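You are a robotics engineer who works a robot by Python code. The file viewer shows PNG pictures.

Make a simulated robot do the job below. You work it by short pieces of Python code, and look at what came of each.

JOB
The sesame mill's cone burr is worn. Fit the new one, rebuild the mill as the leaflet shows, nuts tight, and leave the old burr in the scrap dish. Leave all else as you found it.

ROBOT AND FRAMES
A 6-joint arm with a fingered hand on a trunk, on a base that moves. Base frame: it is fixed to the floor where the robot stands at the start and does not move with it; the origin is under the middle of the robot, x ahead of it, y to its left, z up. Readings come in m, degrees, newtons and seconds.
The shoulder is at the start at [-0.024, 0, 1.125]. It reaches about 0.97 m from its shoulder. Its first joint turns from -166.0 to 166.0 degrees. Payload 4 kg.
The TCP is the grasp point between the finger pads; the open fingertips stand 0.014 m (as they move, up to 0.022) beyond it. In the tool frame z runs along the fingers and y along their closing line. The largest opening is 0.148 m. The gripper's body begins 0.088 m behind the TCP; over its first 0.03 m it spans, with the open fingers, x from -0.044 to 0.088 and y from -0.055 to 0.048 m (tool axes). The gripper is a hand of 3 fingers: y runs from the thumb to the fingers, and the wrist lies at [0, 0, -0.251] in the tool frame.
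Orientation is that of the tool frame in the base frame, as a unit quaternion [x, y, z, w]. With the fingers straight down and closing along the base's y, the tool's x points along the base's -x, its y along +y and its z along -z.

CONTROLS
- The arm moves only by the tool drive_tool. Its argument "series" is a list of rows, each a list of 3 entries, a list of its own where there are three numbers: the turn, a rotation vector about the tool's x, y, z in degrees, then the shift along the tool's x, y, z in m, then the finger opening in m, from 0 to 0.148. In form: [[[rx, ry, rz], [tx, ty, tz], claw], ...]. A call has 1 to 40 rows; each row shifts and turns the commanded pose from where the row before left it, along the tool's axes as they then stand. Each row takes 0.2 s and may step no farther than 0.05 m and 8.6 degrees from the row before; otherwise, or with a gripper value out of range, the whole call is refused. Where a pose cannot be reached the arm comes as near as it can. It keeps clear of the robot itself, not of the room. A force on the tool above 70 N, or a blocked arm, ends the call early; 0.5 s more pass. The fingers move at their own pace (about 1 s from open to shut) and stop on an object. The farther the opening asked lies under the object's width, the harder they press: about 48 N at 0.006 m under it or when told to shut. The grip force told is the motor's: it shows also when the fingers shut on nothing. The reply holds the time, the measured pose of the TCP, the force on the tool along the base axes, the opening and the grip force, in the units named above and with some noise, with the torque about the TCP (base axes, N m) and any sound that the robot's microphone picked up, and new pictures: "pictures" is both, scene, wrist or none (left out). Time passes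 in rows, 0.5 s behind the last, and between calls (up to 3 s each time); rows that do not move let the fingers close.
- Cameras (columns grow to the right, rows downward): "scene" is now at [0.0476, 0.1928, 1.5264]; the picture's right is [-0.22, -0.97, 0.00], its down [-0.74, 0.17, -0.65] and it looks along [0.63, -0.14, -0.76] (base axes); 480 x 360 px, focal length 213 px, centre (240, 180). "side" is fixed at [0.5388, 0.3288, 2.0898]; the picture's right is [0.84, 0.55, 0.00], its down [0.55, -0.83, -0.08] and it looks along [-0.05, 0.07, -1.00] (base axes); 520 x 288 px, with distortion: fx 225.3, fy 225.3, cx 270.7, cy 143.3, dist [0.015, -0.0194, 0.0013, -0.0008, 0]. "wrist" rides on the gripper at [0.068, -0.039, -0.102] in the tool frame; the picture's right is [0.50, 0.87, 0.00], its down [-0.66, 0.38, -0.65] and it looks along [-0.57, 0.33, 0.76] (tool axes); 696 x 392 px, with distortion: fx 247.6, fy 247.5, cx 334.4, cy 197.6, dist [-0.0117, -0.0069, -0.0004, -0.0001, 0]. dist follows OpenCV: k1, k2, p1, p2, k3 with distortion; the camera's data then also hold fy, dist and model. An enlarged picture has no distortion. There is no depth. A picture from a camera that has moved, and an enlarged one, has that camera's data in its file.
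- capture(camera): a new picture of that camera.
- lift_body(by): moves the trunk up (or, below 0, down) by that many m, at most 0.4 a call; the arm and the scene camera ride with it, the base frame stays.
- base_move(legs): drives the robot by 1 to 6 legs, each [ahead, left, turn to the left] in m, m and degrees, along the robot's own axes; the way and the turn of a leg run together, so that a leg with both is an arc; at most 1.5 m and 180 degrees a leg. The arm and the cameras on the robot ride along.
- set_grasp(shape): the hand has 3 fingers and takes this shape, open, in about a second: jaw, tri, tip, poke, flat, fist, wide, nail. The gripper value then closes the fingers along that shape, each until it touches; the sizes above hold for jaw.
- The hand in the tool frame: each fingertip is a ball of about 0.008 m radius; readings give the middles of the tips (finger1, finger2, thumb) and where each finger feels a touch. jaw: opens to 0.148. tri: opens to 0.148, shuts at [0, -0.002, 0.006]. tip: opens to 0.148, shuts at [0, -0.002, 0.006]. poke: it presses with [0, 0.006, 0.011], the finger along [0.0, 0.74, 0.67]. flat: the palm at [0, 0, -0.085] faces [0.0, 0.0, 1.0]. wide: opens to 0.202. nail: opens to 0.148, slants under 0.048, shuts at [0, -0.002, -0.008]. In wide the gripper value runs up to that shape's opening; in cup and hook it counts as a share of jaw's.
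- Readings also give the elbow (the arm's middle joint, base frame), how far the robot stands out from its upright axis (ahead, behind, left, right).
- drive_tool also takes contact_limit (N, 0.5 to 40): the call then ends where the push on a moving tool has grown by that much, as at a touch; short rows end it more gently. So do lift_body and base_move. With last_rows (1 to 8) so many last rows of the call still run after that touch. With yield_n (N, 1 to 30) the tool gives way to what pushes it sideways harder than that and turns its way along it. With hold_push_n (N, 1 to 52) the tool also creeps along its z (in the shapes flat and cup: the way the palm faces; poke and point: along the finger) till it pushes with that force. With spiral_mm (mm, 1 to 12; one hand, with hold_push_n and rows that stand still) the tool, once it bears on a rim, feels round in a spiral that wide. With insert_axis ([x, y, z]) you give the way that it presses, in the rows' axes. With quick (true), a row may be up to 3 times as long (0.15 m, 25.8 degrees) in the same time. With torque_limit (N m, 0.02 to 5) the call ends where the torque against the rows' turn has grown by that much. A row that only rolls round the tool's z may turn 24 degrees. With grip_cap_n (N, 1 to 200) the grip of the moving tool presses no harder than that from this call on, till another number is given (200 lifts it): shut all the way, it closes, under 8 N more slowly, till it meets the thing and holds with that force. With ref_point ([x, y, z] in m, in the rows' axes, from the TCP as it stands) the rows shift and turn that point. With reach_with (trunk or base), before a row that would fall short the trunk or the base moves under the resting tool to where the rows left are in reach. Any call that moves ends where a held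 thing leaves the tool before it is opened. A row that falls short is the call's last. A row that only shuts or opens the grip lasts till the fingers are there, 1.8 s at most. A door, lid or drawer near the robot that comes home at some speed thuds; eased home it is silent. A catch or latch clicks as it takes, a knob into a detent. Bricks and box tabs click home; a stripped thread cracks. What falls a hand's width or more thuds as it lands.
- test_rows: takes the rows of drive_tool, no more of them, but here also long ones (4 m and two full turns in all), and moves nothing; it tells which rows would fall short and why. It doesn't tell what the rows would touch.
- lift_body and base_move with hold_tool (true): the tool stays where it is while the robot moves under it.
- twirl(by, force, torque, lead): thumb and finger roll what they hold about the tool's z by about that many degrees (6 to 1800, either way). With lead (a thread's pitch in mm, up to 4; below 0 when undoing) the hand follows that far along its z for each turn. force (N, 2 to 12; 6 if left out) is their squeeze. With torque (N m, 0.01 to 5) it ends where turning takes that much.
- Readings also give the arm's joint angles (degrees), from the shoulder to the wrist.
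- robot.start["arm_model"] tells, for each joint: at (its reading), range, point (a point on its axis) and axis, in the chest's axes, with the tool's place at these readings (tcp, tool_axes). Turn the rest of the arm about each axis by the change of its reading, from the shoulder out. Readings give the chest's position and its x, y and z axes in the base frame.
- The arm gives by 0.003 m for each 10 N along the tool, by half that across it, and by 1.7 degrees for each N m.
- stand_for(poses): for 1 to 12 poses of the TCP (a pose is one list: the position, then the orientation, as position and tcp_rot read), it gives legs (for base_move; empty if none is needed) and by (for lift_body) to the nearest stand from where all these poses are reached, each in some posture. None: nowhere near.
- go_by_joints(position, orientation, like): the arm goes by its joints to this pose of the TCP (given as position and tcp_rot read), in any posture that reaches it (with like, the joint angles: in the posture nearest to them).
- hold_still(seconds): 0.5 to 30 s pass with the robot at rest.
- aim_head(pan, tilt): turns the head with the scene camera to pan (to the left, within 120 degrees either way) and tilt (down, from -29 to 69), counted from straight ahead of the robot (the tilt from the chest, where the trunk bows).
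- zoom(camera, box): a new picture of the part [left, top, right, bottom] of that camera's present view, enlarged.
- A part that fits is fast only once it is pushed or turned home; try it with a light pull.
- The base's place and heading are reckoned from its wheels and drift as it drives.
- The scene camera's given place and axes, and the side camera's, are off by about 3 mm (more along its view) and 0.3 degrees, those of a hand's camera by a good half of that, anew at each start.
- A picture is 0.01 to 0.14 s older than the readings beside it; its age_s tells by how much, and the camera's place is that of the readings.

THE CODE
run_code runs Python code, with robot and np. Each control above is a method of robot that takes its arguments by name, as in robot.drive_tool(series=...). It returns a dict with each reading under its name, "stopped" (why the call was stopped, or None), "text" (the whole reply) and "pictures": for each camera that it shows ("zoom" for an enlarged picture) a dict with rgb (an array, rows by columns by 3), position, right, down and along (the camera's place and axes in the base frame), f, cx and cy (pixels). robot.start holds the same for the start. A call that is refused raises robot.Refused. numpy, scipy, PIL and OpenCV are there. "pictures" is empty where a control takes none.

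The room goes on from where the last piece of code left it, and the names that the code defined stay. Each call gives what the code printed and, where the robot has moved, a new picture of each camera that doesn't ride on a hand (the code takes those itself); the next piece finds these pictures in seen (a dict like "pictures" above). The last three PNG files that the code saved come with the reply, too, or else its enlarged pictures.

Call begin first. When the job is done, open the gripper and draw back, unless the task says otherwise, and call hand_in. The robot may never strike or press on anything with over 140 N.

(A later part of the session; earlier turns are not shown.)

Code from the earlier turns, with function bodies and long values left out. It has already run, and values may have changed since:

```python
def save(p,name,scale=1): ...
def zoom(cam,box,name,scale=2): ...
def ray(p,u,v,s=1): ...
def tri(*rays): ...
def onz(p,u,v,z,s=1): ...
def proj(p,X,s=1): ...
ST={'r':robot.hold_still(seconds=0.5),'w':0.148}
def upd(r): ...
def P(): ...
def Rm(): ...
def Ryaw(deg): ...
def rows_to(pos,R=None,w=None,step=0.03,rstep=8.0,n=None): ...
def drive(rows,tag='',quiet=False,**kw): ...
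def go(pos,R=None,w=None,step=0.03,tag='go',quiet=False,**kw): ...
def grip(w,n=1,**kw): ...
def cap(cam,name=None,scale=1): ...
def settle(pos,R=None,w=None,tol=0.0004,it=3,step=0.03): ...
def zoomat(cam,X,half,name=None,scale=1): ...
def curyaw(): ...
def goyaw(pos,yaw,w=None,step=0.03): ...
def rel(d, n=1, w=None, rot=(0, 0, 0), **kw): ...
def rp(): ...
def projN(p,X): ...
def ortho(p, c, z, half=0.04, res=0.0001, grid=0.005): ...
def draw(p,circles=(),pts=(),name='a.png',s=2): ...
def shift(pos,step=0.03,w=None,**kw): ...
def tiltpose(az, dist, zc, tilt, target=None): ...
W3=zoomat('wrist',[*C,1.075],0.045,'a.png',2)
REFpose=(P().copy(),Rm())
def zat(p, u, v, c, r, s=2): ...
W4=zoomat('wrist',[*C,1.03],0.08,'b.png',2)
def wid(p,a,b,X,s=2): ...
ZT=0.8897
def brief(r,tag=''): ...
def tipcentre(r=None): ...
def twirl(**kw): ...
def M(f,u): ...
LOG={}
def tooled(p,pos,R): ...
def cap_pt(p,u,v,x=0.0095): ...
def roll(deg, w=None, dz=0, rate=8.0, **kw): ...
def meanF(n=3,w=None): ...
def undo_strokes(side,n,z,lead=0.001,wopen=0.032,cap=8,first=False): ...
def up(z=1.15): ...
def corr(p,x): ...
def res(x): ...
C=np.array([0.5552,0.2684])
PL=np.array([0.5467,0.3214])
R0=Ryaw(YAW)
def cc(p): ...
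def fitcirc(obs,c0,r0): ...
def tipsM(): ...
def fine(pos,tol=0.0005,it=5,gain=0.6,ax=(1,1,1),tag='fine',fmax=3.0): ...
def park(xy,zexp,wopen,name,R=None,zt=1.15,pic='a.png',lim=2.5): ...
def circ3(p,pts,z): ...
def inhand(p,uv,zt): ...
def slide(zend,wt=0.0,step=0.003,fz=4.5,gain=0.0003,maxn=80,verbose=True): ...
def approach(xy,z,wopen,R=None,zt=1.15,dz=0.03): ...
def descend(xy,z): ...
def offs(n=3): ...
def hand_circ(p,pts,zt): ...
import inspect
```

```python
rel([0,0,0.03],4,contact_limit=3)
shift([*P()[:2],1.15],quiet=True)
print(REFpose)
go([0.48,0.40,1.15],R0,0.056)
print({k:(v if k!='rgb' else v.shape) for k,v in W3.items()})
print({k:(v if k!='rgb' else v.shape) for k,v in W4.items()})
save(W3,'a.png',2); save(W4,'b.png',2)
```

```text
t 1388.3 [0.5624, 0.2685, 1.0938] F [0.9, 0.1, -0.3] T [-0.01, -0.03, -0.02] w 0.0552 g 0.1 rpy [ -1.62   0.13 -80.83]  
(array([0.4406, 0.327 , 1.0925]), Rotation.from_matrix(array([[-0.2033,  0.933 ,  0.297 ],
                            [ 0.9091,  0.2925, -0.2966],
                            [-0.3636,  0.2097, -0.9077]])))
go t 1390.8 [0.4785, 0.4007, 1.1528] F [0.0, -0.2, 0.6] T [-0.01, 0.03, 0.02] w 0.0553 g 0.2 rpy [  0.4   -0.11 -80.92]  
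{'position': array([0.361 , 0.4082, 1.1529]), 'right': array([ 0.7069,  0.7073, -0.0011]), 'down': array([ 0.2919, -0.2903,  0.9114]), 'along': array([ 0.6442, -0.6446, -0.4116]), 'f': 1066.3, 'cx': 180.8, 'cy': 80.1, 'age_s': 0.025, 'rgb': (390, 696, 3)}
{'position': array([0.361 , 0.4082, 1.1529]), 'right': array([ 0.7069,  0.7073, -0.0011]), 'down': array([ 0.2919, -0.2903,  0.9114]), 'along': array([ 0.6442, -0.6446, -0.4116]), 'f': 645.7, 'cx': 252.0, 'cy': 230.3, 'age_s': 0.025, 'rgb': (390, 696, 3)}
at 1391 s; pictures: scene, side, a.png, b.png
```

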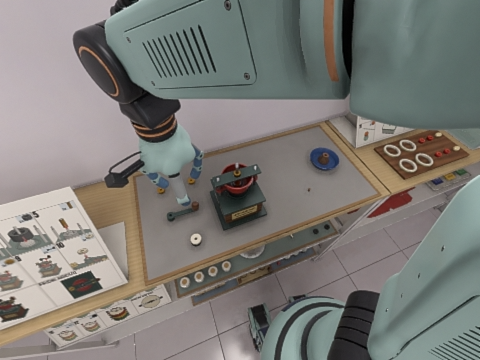

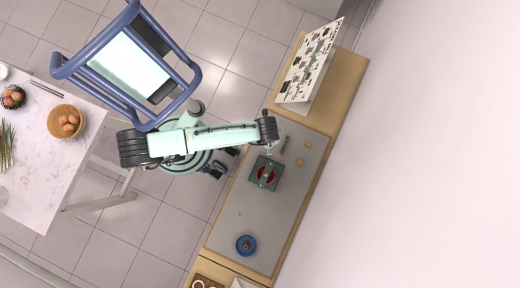

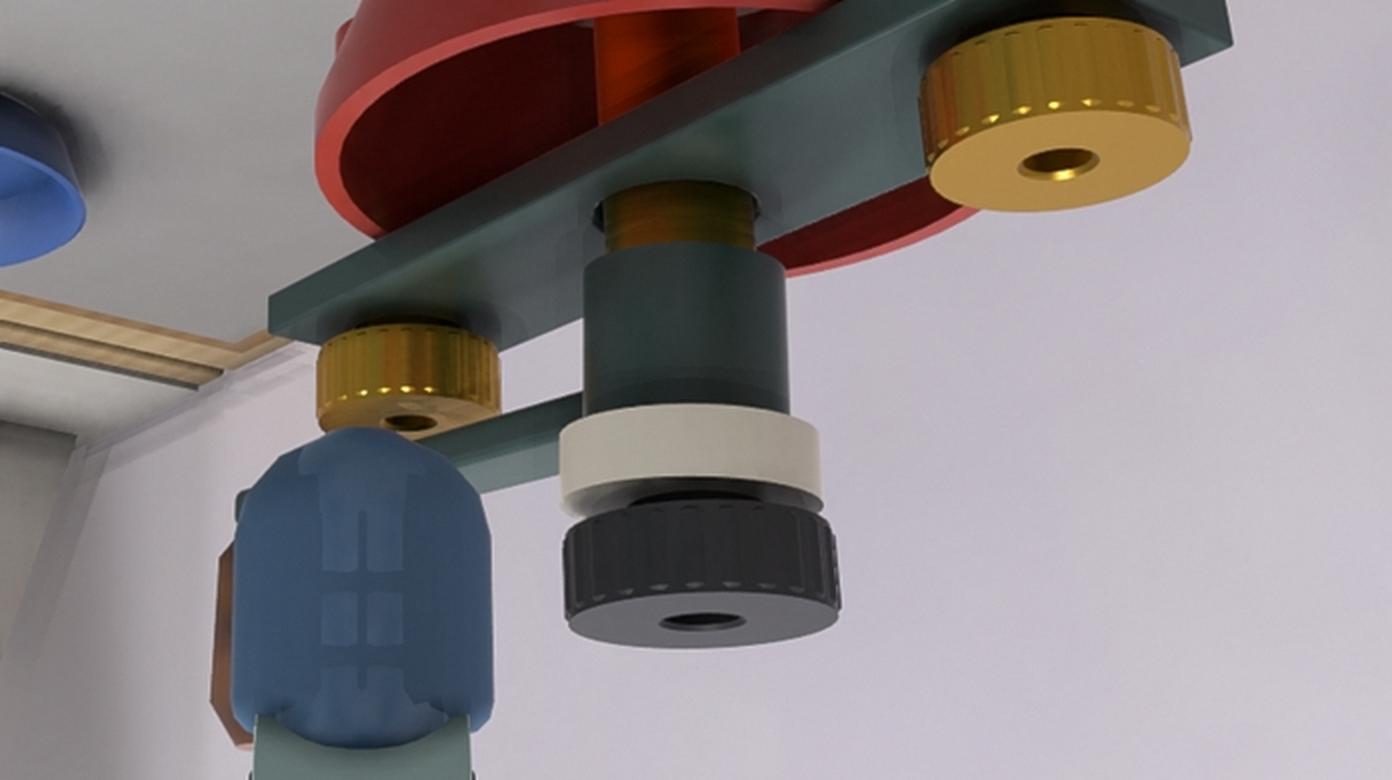

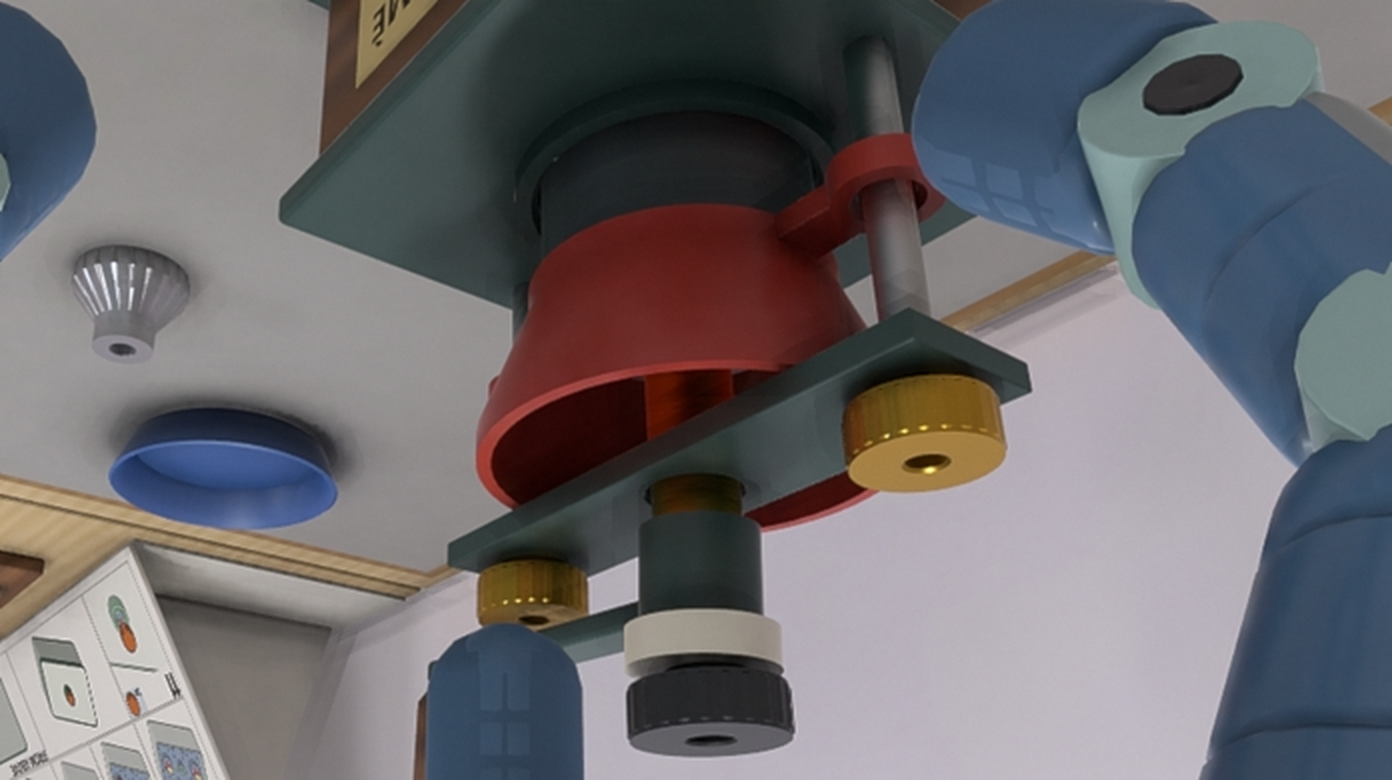

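```python
def boxof(W):
    s=W['f']/247.6; H_,W_=W['rgb'].shape[:2]
    l=334.4-(W['cx']+0.5)/s+0.5; t=197.6-(W['cy']+0.5)/s+0.5
    return [float(round(l)),float(round(t)),float(round(l+W_/s)),float(round(t+H_/s))]
print(boxof(W3),boxof(W4))
def refview():
    go(REFpose[0],REFpose[1],0.148,quiet=True); go(REFpose[0],REFpose[1],0.148,quiet=True); fine(REFpose[0],tol=0.0007)
    a=robot.zoom(camera='wrist',box=boxof(W3))['pictures']['zoom']; b=robot.zoom(camera='wrist',box=boxof(W4))['pictures']['zoom']
    save(a,'a.png',2); save(b,'b.png',2); return a,b
V3,V4=refview()
print({k:v for k,v in V4.items() if k!='rgb'})
```

```text
[293.0, 179.0, 454.0, 270.0] [238.0, 110.0, 505.0, 259.0]
fine t 1394.3 [0.4397, 0.3264, 1.0925] F [0.7, 0.0, -0.4] T [0.0, -0.02, 0.01] w 0.1465 g 0.1 rpy [ 12.73 -21.1  -77.57]  
{'position': array([0.3595, 0.4078, 1.1547]), 'right': array([ 0.7078,  0.7064, -0.0023]), 'down': array([ 0.2959, -0.2936,  0.909 ]), 'along': array([ 0.6414, -0.6442, -0.4168]), 'f': 640.7, 'cx': 250.3, 'cy': 228.7, 'age_s': 0.049}
at 1394 s; pictures: scene, side, a.png, b.png
```

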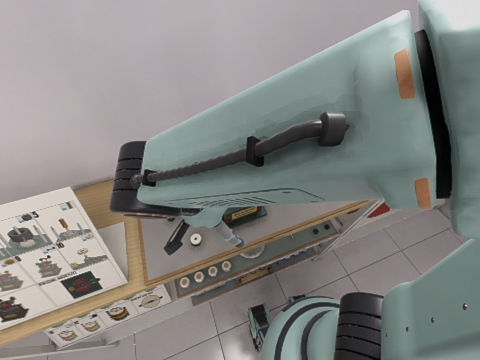

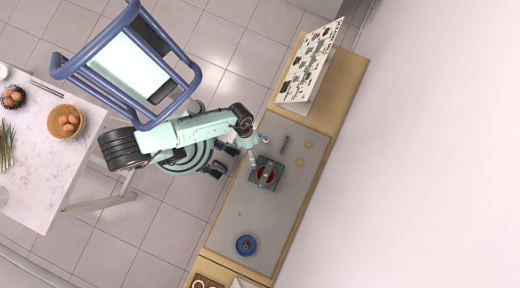

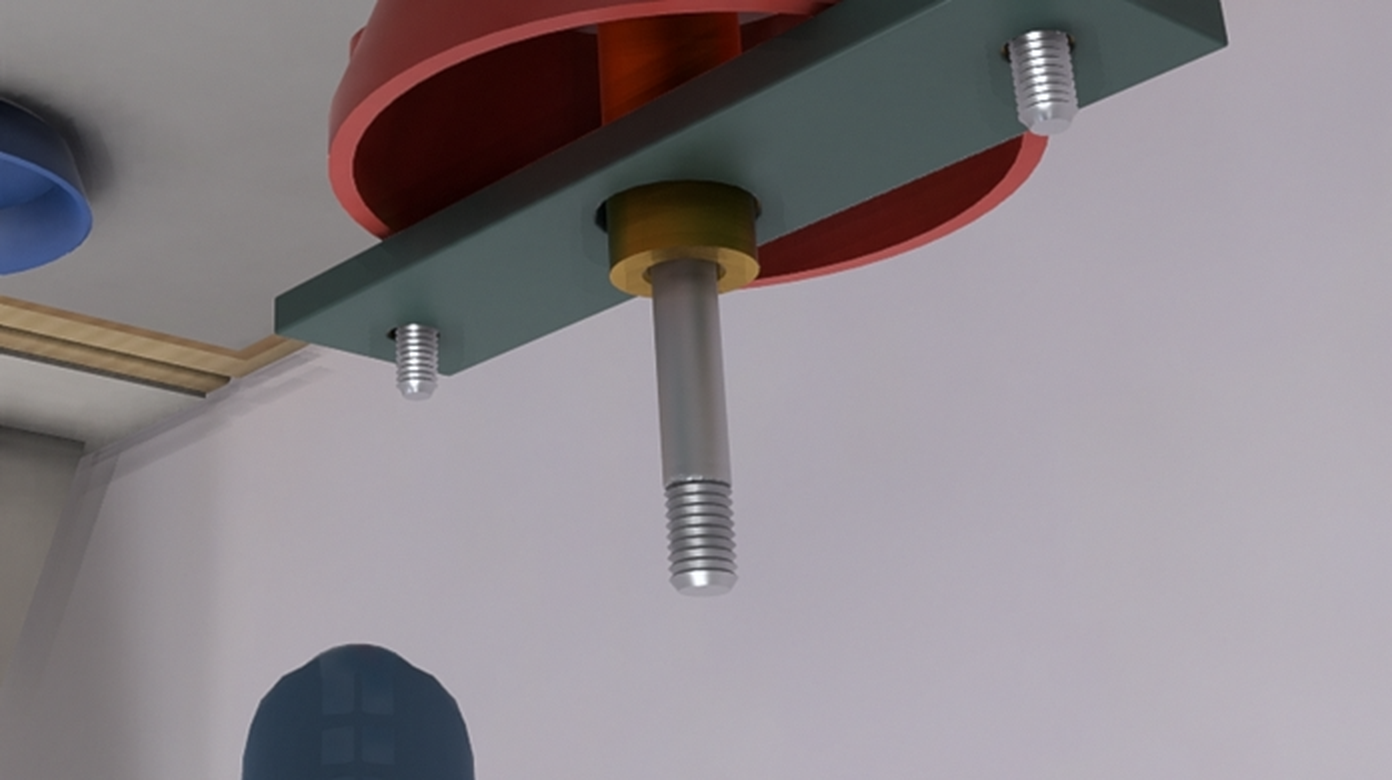

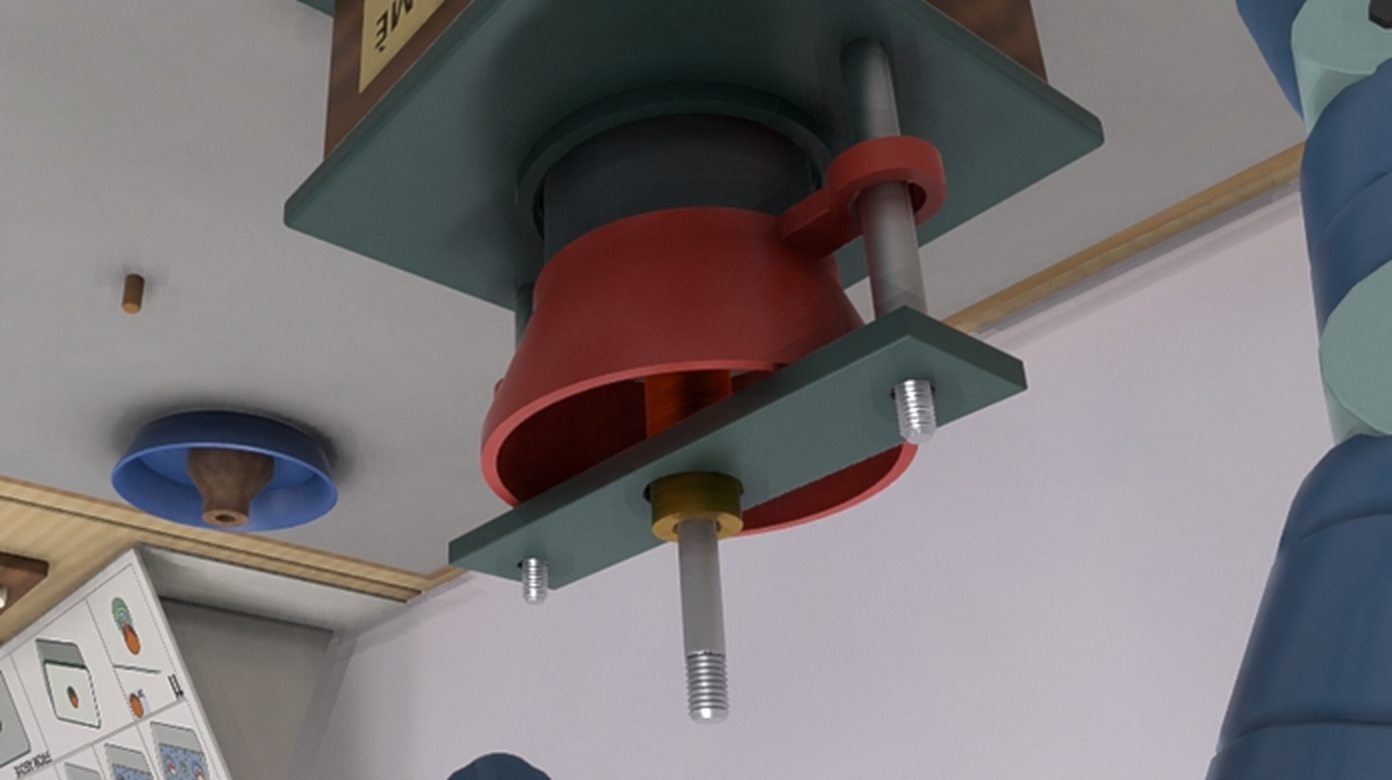

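```python
go([0.48,0.40,1.15],R0,0.040,quiet=True)
print(LOG['nutR'],LOG['nutL'])
nR=np.array([0.672,0.4122])
approach(nR,0.905,0.040,R=Ryaw(-75),dz=0.022)
brief(ST['r'])
pn=zoomat('wrist',[*nR,0.905],0.04,'a.png',2)
print(proj(cc(pn),[*nR,0.9027])*2)
```

```text
(array([0.6747, 0.4131, 0.9035]), Rotation.from_matrix(array([[-0.1551,  0.9879,  0.0017],
                            [ 0.9879,  0.1551, -0.0041],
                            [-0.0043,  0.0011, -1.    ]])), (array([-0.0009, -0.0007,  0.0058]), np.float64(0.017855465476347976), array([0.6742, 0.4121, 0.8977]))) (array([0.6572, 0.5181, 0.905 ]), Rotation.from_matrix(array([[-0.1495,  0.9888,  0.0035],
                            [ 0.9887,  0.1495, -0.0083],
                            [-0.0087,  0.0022, -1.    ]])), (array([ 0.0003, -0.0027,  0.0061]), np.float64(0.017865508608826037), array([0.6545, 0.5179, 0.8989])))
 t 1401.4 [0.6733, 0.4123, 0.9272] F [-0.3, -0.1, -0.4] T [-0.02, -0.01, 0.02] w 0.0395 g 0.1 rpy [  0.23  -0.11 -75.3 ]  
[692.9999 395.5547]
at 1401 s; pictures: scene, side, a.png
```

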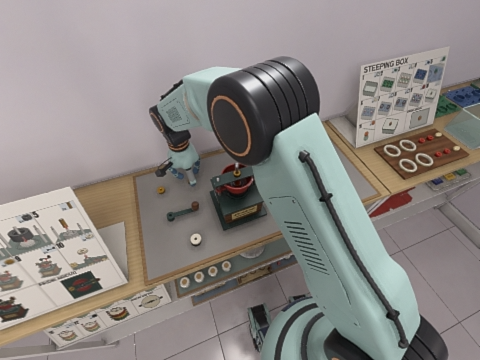

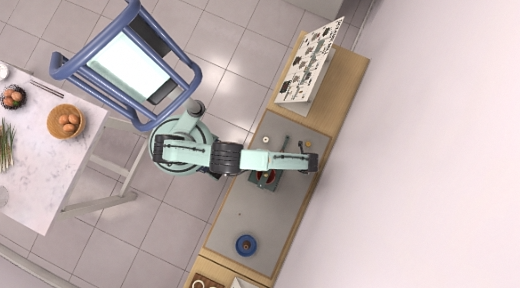

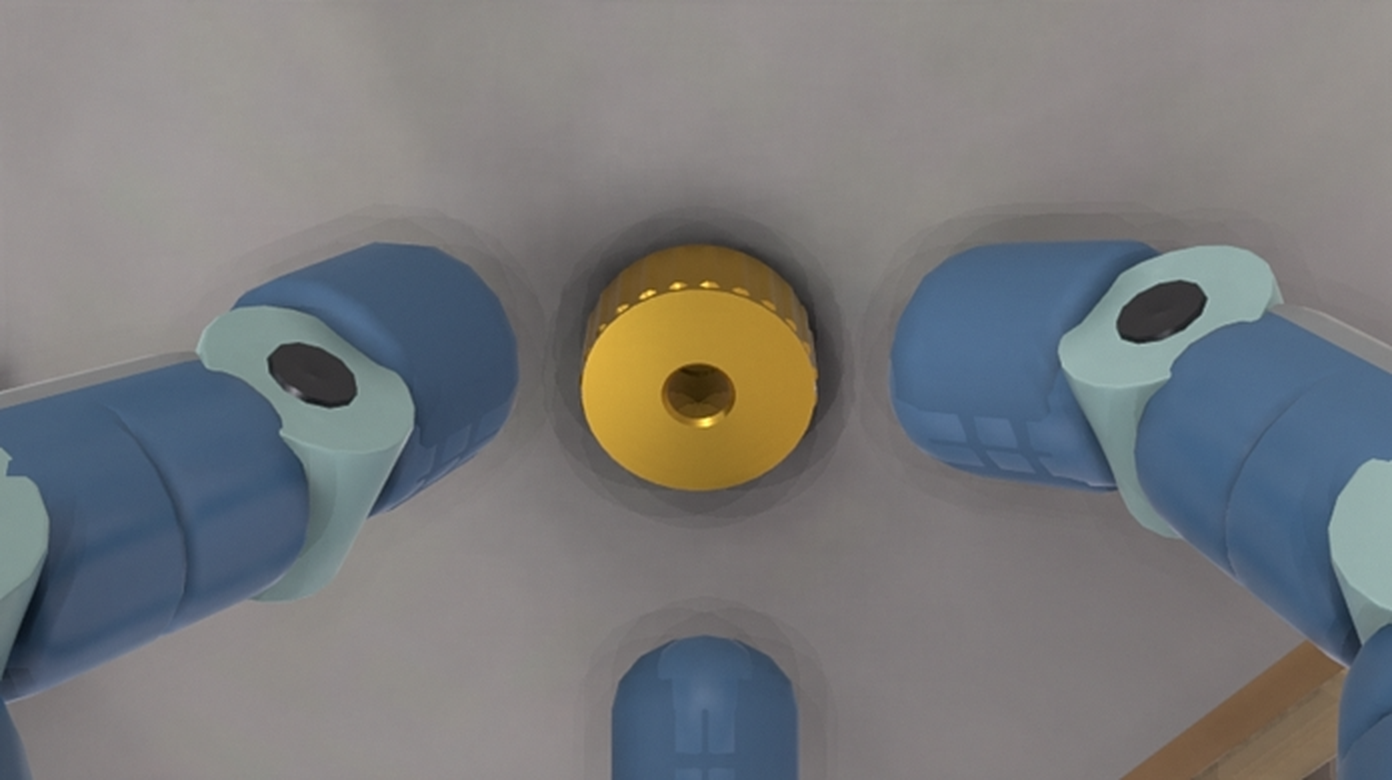

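```python
nR=onz(cc(pn),699,395,0.9027,2)[:2]; print(nR)
descend(nR,0.9055)
print(meanF())
grip(0.0,grip_cap_n=7)
print(meanF(),tipcentre())
zgN=P()[2]-ZT
rel([0,0,0.012],3)
print(meanF(),tipcentre(),zgN)
pn=zoomat('wrist',P()-[0,0,0.005],0.04,'a.png',2)
```

```text
[0.6723 0.4127]
fine t 1405.3 [0.6728, 0.4122, 0.9067] F [-0.8, -0.6, 0.3] T [0.01, -0.04, -0.03] w 0.0395 g 0.0 rpy [  0.07  -0.09 -75.3 ]  
[ 0.01 -0.2   0.14]
grip t 1407.3 [0.6728, 0.4122, 0.9068] F [-0.1, 0.3, 0.4] T [-0.03, 0.02, -0.03] w 0.0209 g 5.1 rpy [  0.23  -0.11 -75.3 ]  {'mean force': [0.1, 0.1, 0.18], 'touch': [[0.0119, 0.0044, 0.0066], [-0.0108, 0.0056, 0.006], [-0.0003, -0.0116, 0.0065]]}
[ 0.34  0.27 -0.16] (array([0.0002, 0.0009, 0.0067]), np.float64(0.017600299811988337), array([0.6738, 0.4126, 0.9002]))
 t 1409.2 [0.6723, 0.4132, 0.9184] F [0.0, 0.6, -0.4] T [0.03, 0.02, 0.02] w 0.0183 g 5.0 rpy [  0.23  -0.11 -75.3 ]  {'touch': [[0.0113, 0.0056, 0.0058], [-0.0096, 0.0059, 0.0066], [0.0005, -0.012, 0.0064]]}
[ 0.05 -0.13 -0.23] (array([ 0.0002, -0.0001,  0.0062]), np.float64(0.018569185899097496), array([0.6727, 0.4132, 0.9118])) 0.017199999999999993
at 1410 s; pictures: scene, side, a.png
```

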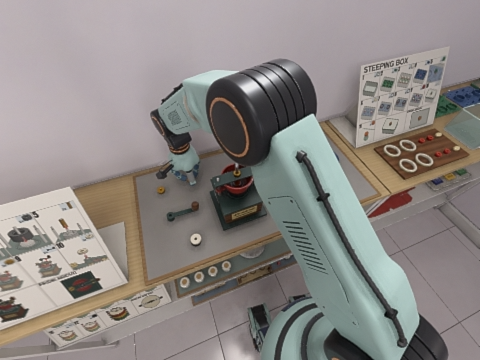

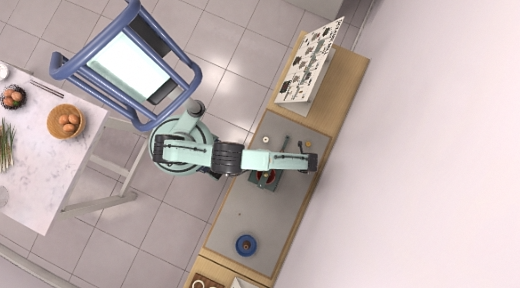

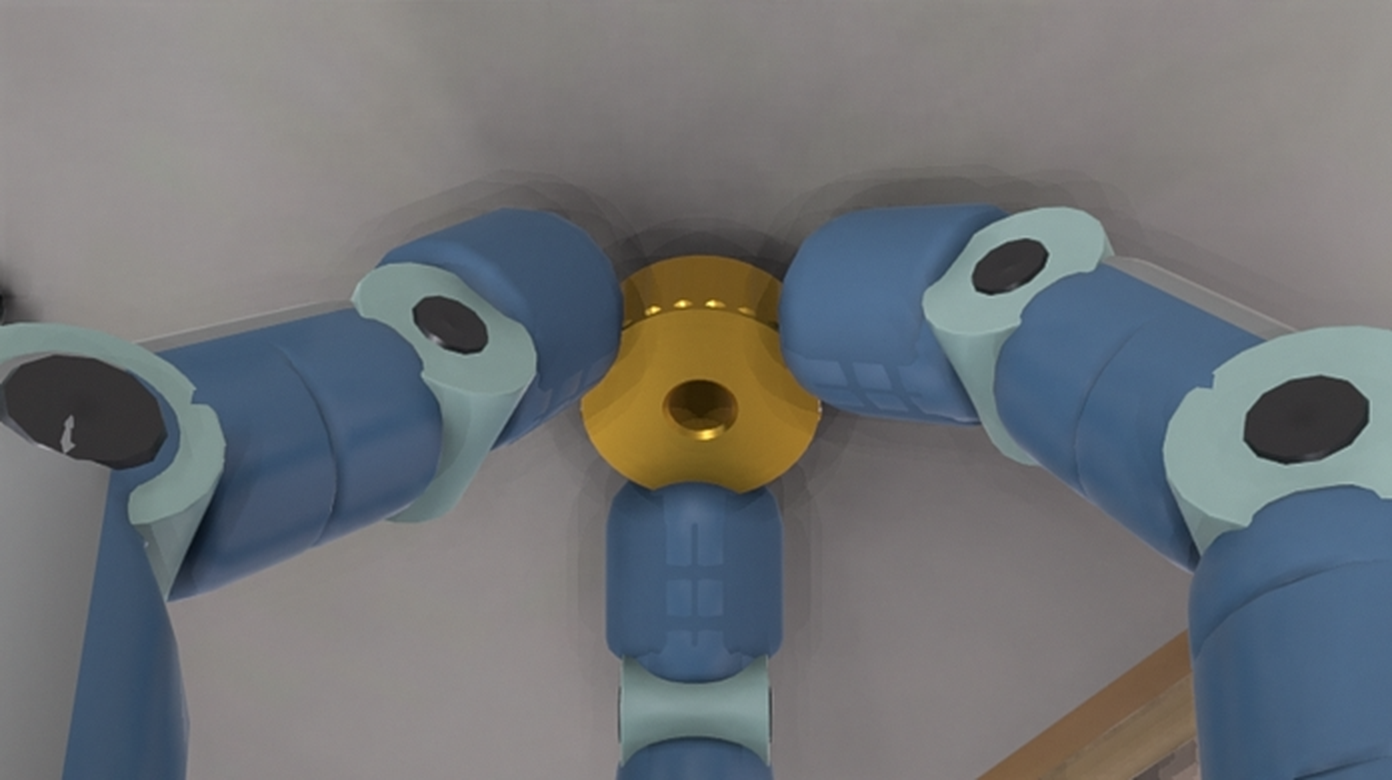

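```python
PR2=np.array([0.5625,0.2160]); PL2=np.array([0.5457,0.3215]); C2=np.array([0.5540,0.2690])
shift([*P()[:2],1.15],step=0.025,quiet=True)
go([*PR2,1.15],Ryaw(-75),step=0.025,quiet=True)
shift([*PR2,1.125],quiet=True); fine([*PR2,1.118])
pn=zoomat('wrist',[*PR2,1.085],0.035,'a.png',2)
sn=zoomat('scene',[*PR2,1.08],0.04,'b.png',2)
print(proj(cc(pn),[*PR2,1.062])*2,proj(cc(pn),[*P()[:2],P()[2]-0.0042])*2)
```

```text
fine t 1417.8 [0.563, 0.2157, 1.1181] F [0.7, 0.2, 0.4] T [-0.03, 0.01, -0.02] w 0.0202 g 4.8 rpy [  0.09   0.07 -74.73]  {'touch': [[0.012, 0.0055, 0.0046], [-0.0102, 0.0056, 0.0058], [0.0003, -0.0118, 0.0069]]}
[681.4027 282.2826] [680.1461 594.5033]
at 1418 s; pictures: scene, side, a.png, b.png
```

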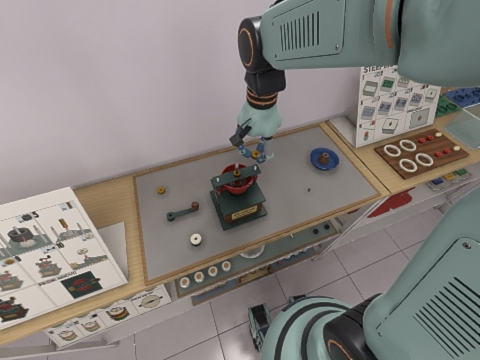

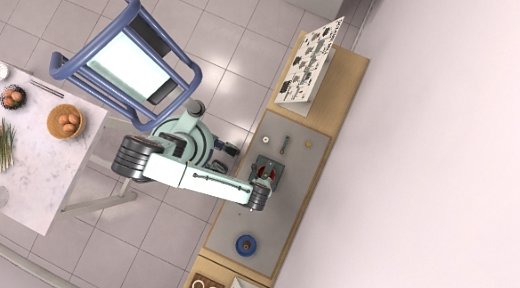

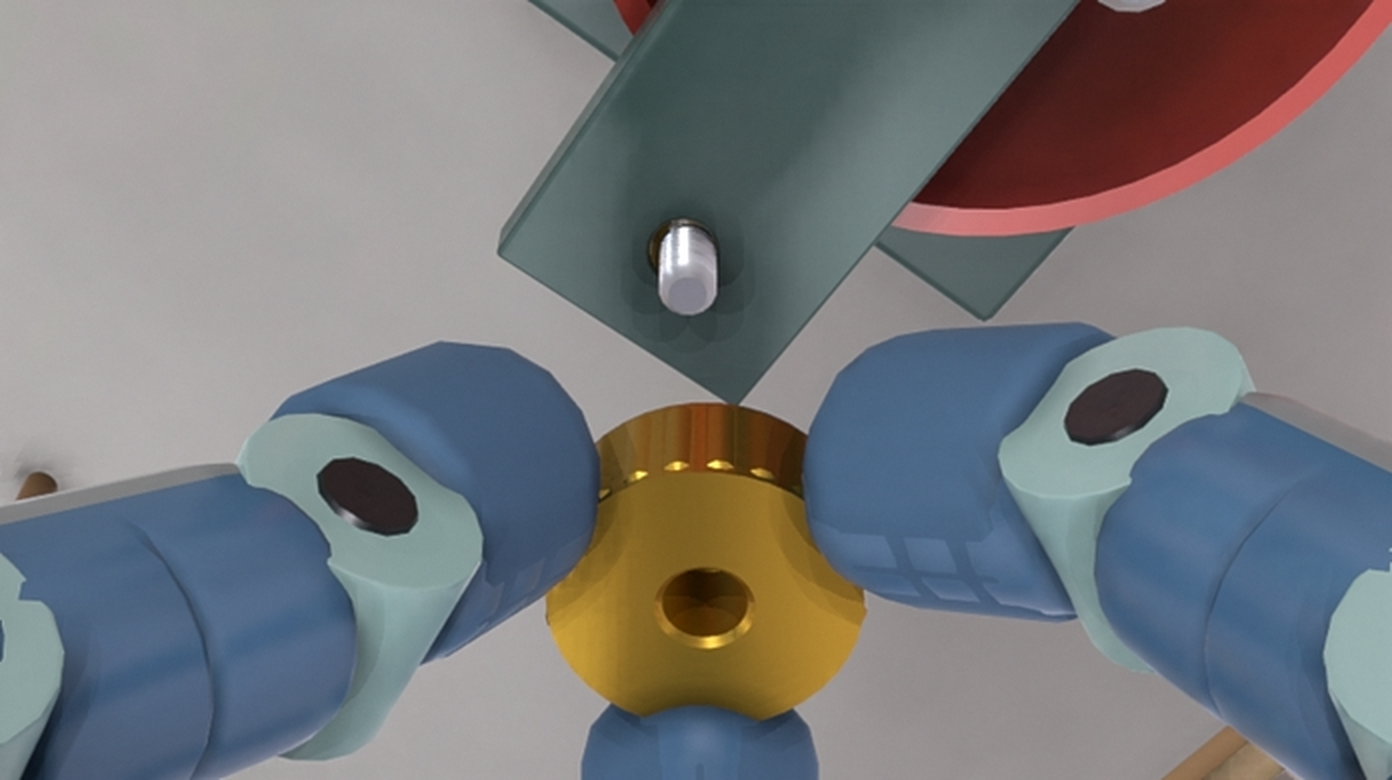

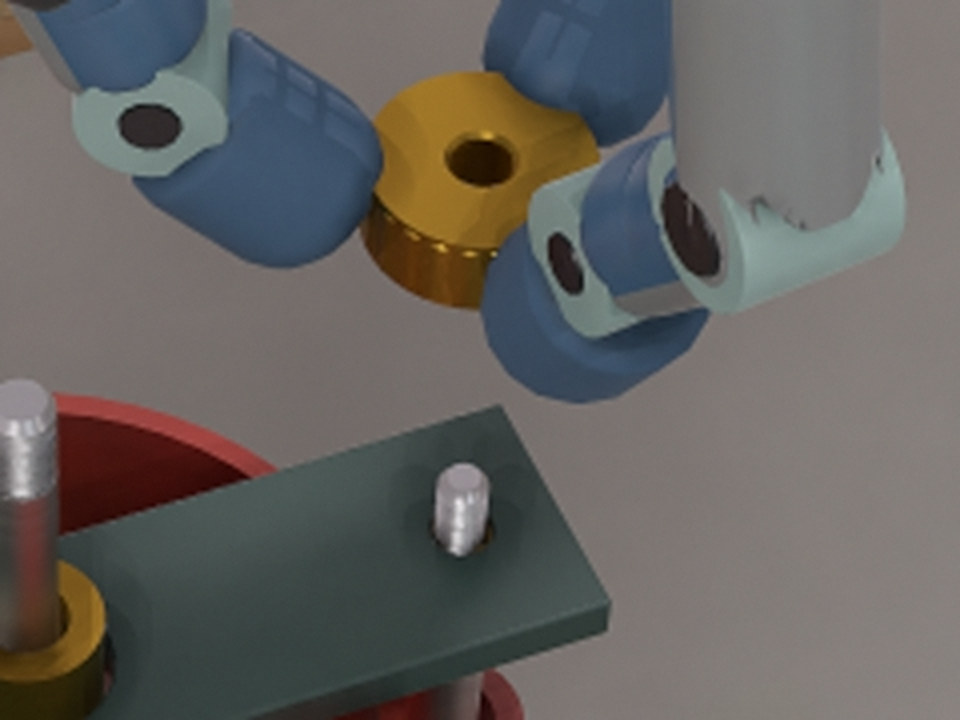

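```python
zn=P()[2]-0.0042
a=onz(cc(pn),688,294,1.062,2); b=onz(cc(pn),705,606,zn,2); print('wrist',a,b,(a-b)[:2])
a2=onz(sn,462,476,1.062,2); b2=onz(sn,482,158,zn,2); print('scene',a2,b2,(a2-b2)[:2])
print('tri stud',tri([(cc(pn),688,294),(sn,462,476)],2) if False else '')
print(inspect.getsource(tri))
print('offs',offs(), b[:2]-P()[:2])
```

```text
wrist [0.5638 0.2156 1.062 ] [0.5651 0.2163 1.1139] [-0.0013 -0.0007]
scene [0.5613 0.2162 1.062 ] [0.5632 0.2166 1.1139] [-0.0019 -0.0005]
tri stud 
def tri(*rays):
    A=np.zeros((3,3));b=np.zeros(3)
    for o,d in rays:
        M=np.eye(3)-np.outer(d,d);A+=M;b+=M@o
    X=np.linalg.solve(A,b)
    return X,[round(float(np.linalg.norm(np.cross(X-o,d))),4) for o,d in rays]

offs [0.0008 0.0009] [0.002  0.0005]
at 1419 s; pictures: scene, side
```

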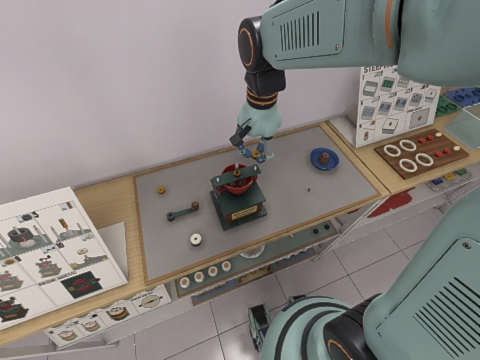

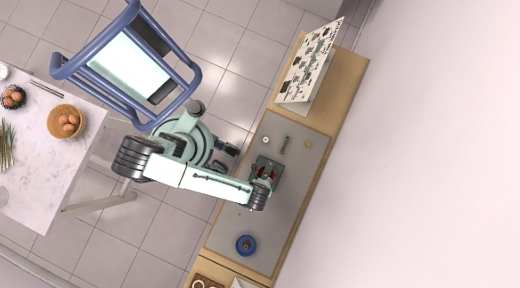

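```python
tR=np.array([0.5615,0.2151])
shift([*tR,1.088],step=0.006,contact_limit=3)
fine([*tR,1.0825],tol=0.0004,it=6)
sn2=zoomat('scene',[*PR2,1.07],0.03,'b.png',2)
pn2=zoomat('wrist',[*PR2,1.07],0.03,'a.png',2)
print(proj(sn2,[a2[0],a2[1],P()[2]-0.0042])*2, proj(sn2,[a2[0],a2[1],1.062])*2)
print(proj(cc(pn2),[a[0],a[1],P()[2]-0.0042])*2)
```

```text
t 1421.0 [0.5608, 0.2148, 1.0878] F [0.9, -0.5, -0.6] T [-0.01, -0.03, 0.02] w 0.0201 g 5.3 rpy [  0.09   0.07 -74.73]  {'touch': [[0.0112, 0.0049, 0.0048], [-0.0113, 0.0052, 0.006], [0.0005, -0.0119, 0.0063]]}
fine t 1424.1 [0.5611, 0.215, 1.082] F [-0.3, 0.4, -0.8] T [0.0, 0.03, -0.01] w 0.0196 g 4.8 rpy [  0.09   0.07 -74.73]  {'touch': [[0.0119, 0.0047, 0.0059], [-0.0112, 0.0061, 0.0069], [0.0003, -0.0117, 0.0064]]}
[480.0982 299.4525] [469.0789 416.9675]
[707.1566 459.2602]
at 1424 s; pictures: scene, side, b.png, a.png
```

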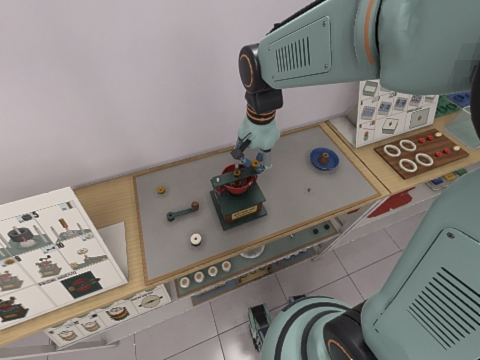

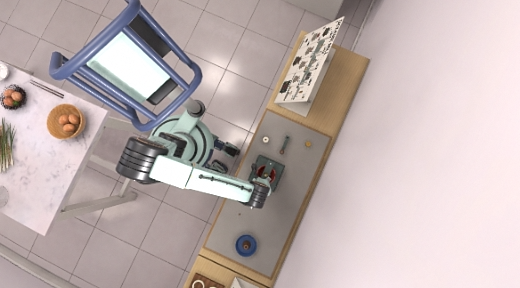

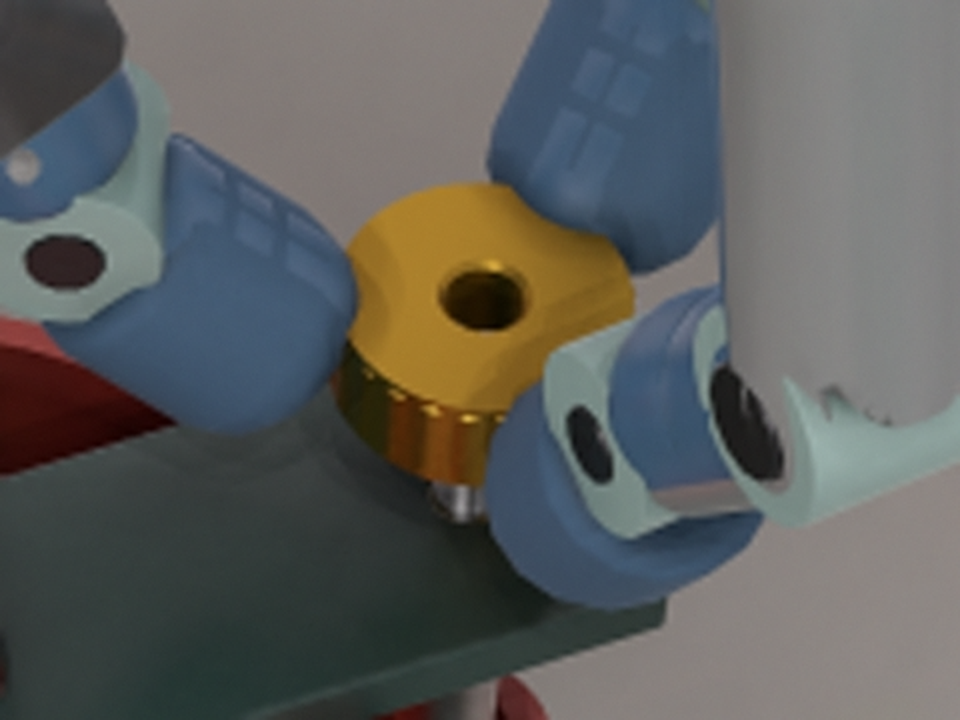

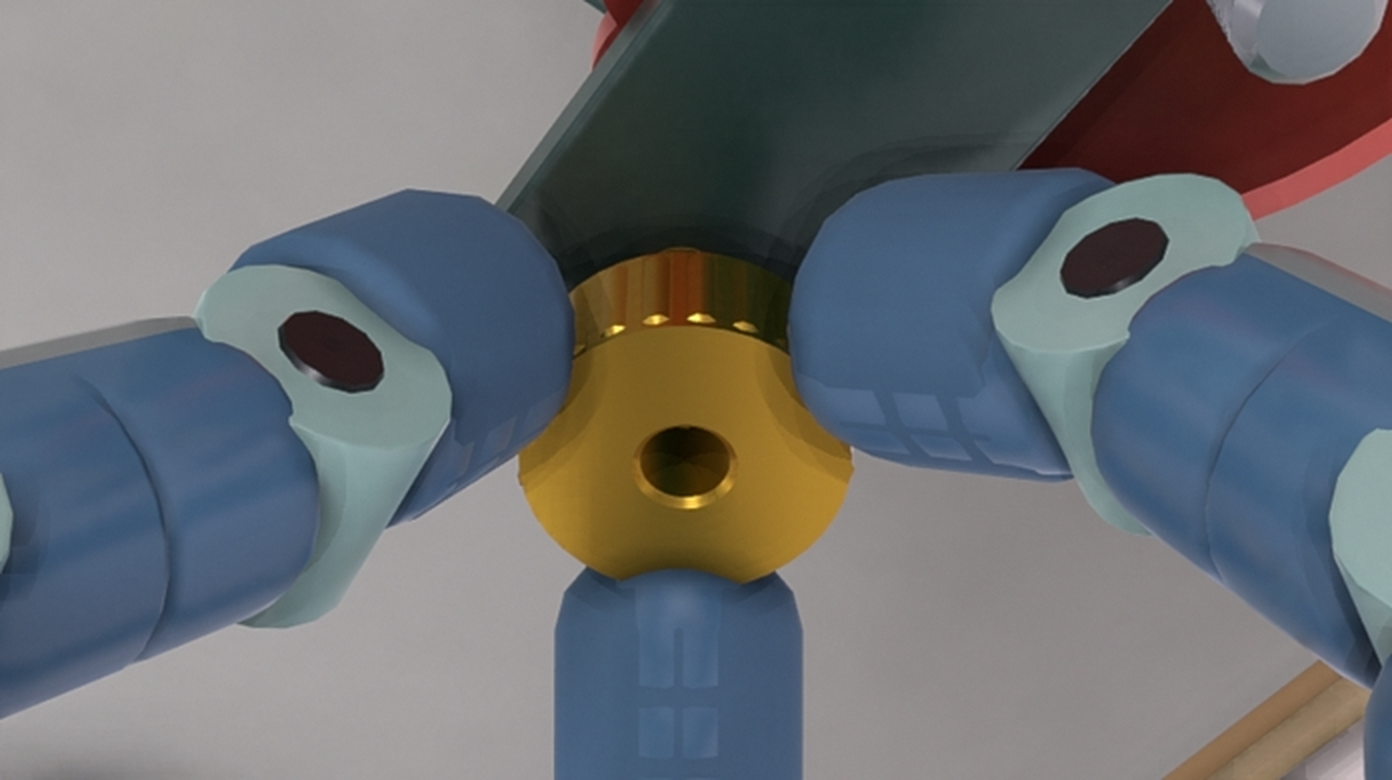

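```python
c=slide(1.071,wt=0.3,step=0.001,fz=2.0)
print(tipcentre(),ST['r']['ft_torque'])
sn2=zoomat('scene',[*PR2,1.07],0.03,'b.png',2)
pn2=zoomat('wrist',[*PR2,1.07],0.03,'a.png',2)
```

```text
[0.5608, 0.2149, 1.0815] [ 0.33  0.03 -0.11] 
[0.5614, 0.2142, 1.0819] [ 0.04 -0.33 -0.52] 
[0.5612, 0.2148, 1.0809] [-0.1  -0.71 -0.5 ] 
[0.5613, 0.2143, 1.0788] [ 0.22  0.06 -0.47] 
[0.5611, 0.2155, 1.0774] [-0.08  0.19 -0.21] 
[0.5606, 0.2144, 1.0766] [-0.08 -0.74 -0.19] 
[0.5599, 0.2149, 1.077] [-0.02  0.   -0.67] 
[0.56, 0.2149, 1.077] [ 0.28 -0.23 -0.47] 
[0.5629, 0.2147, 1.0734] [ 1.58 -0.11 -0.61] 
[0.563, 0.2147, 1.0733] [ 0.51 -0.24 -0.36] 
[0.5616, 0.2154, 1.0722] [ 0.38 -0.02  2.45] 
contact [0.5616 0.2154 1.0722] [ 0.38 -0.02  2.45]
(array([0.0003, 0.0009, 0.0056]), np.float64(0.017540410178064358), array([0.5624, 0.2159, 1.0666])) [0.0, -0.03, 0.01]
at 1435 s; pictures: scene, side, b.png, a.png
```

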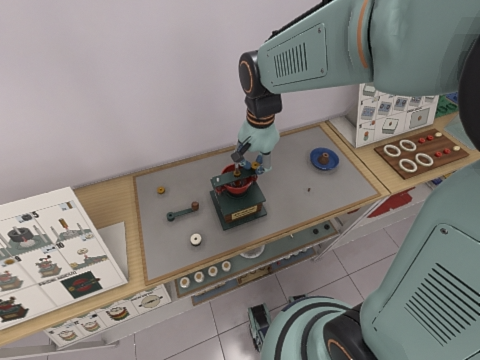

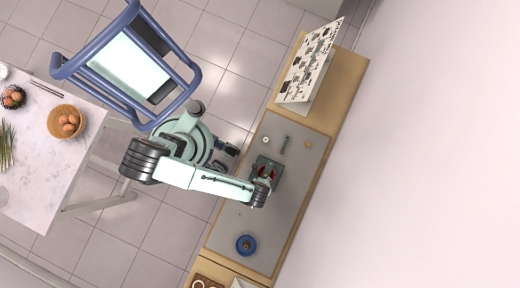

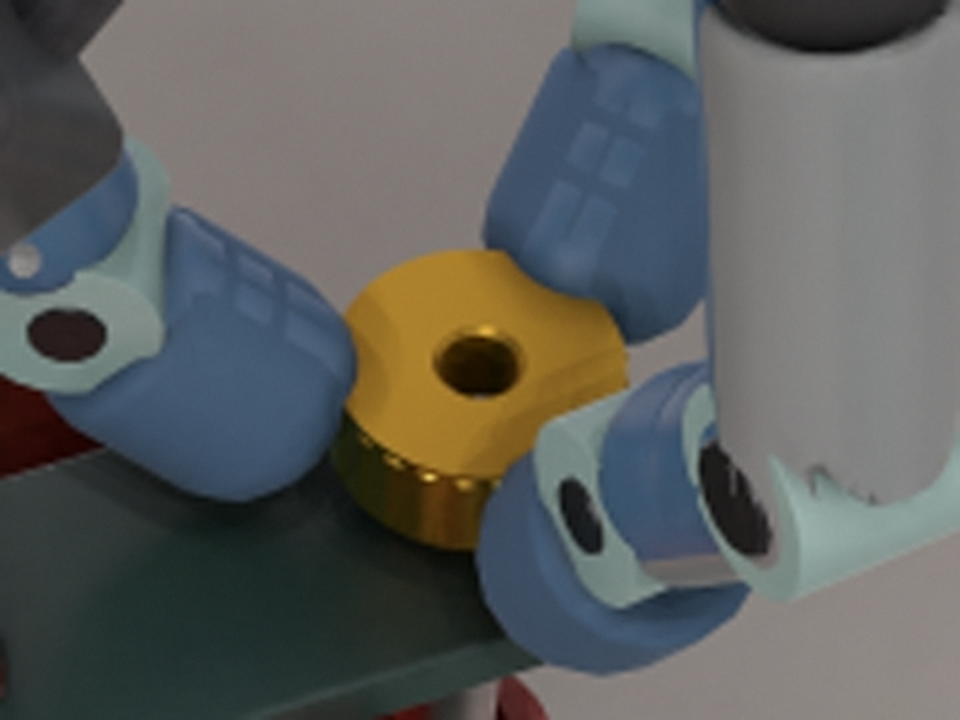

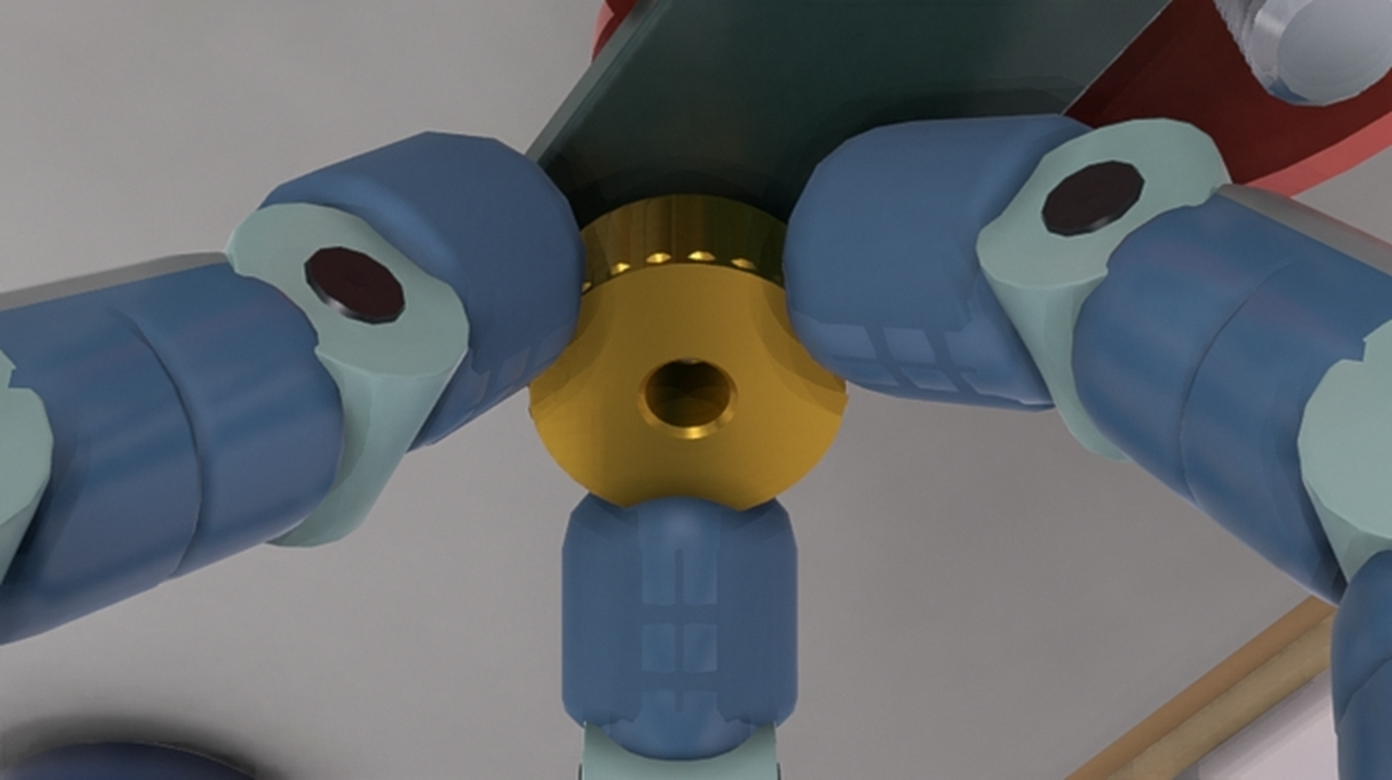

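```python
def stroke(xy,z,mid,half=36,cap=8,wopen=0.032,push=0.0,tl=0.08,lead=0.001,rate=8.0,regrip=True):
    if regrip:
        grip(wopen,quiet=True)
        roll(mid+half-curyaw(),rate=22,quiet=True)
        fine([*xy,z],tol=0.0009,it=3,tag=None)
        grip(0.0,grip_cap_n=cap,quiet=True)
        if push: rel([0,0,-push],1,quiet=True)
    y0=curyaw(); tc=tipcentre()
    r=roll(mid-half-curyaw(),0.0,dz=-lead*2*half/360,rate=rate,quiet=True,torque_limit=tl)
    T=r['ft_torque'][2]; snd=r.get('sound','')
    r2=drive([[[0,0,0],[0,0,0],0.0]]*3,quiet=True)
    print('turned',round(y0-curyaw(),1),'z',P()[2],'T',T,r2['ft_torque'][2],'F',r2['mean force'],'w',r2['gripper_width'],'g',r2['grip_force'],'ctr',tc[2][:2],snd,r2.get('sound',''))
    return r
def pulltest(d=0.002):
    p0=P(); rel([0,0,d],2,quiet=True); f=meanF(); print('pull',f,round(P()[2]-p0[2],4)); rel([0,0,-d],1,quiet=True); return f
r=stroke(PR2,1.072,-111,regrip=False)
for i in range(2): r=stroke(PR2,1.0722,-111,push=0.001)
pulltest(0.003)
pn2=zoomat('wrist',[*PR2,1.07],0.03,'a.png',2)
sn2=zoomat('scene',[*PR2,1.07],0.03,'b.png',2)
```

```text
turned 72.2 z 1.0724 T 0.07 0.01 F [1.1, 1.26, 1.65] w 0.0193 g 4.5 ctr [0.5624 0.2159]  
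turned 71.7 z 1.0716 T 0.04 0.04 F [1.84, -2.71, 0.1] w 0.021 g 8.0 ctr [0.5622 0.215 ]  
turned 71.7 z 1.0702 T 0.02 0.03 F [2.82, -0.73, 0.46] w 0.0214 g 7.8 ctr [0.5625 0.2142]  
pull [ 3.33 -1.37 -5.51] 0.0012
at 1456 s; pictures: scene, side, a.png, b.png
```

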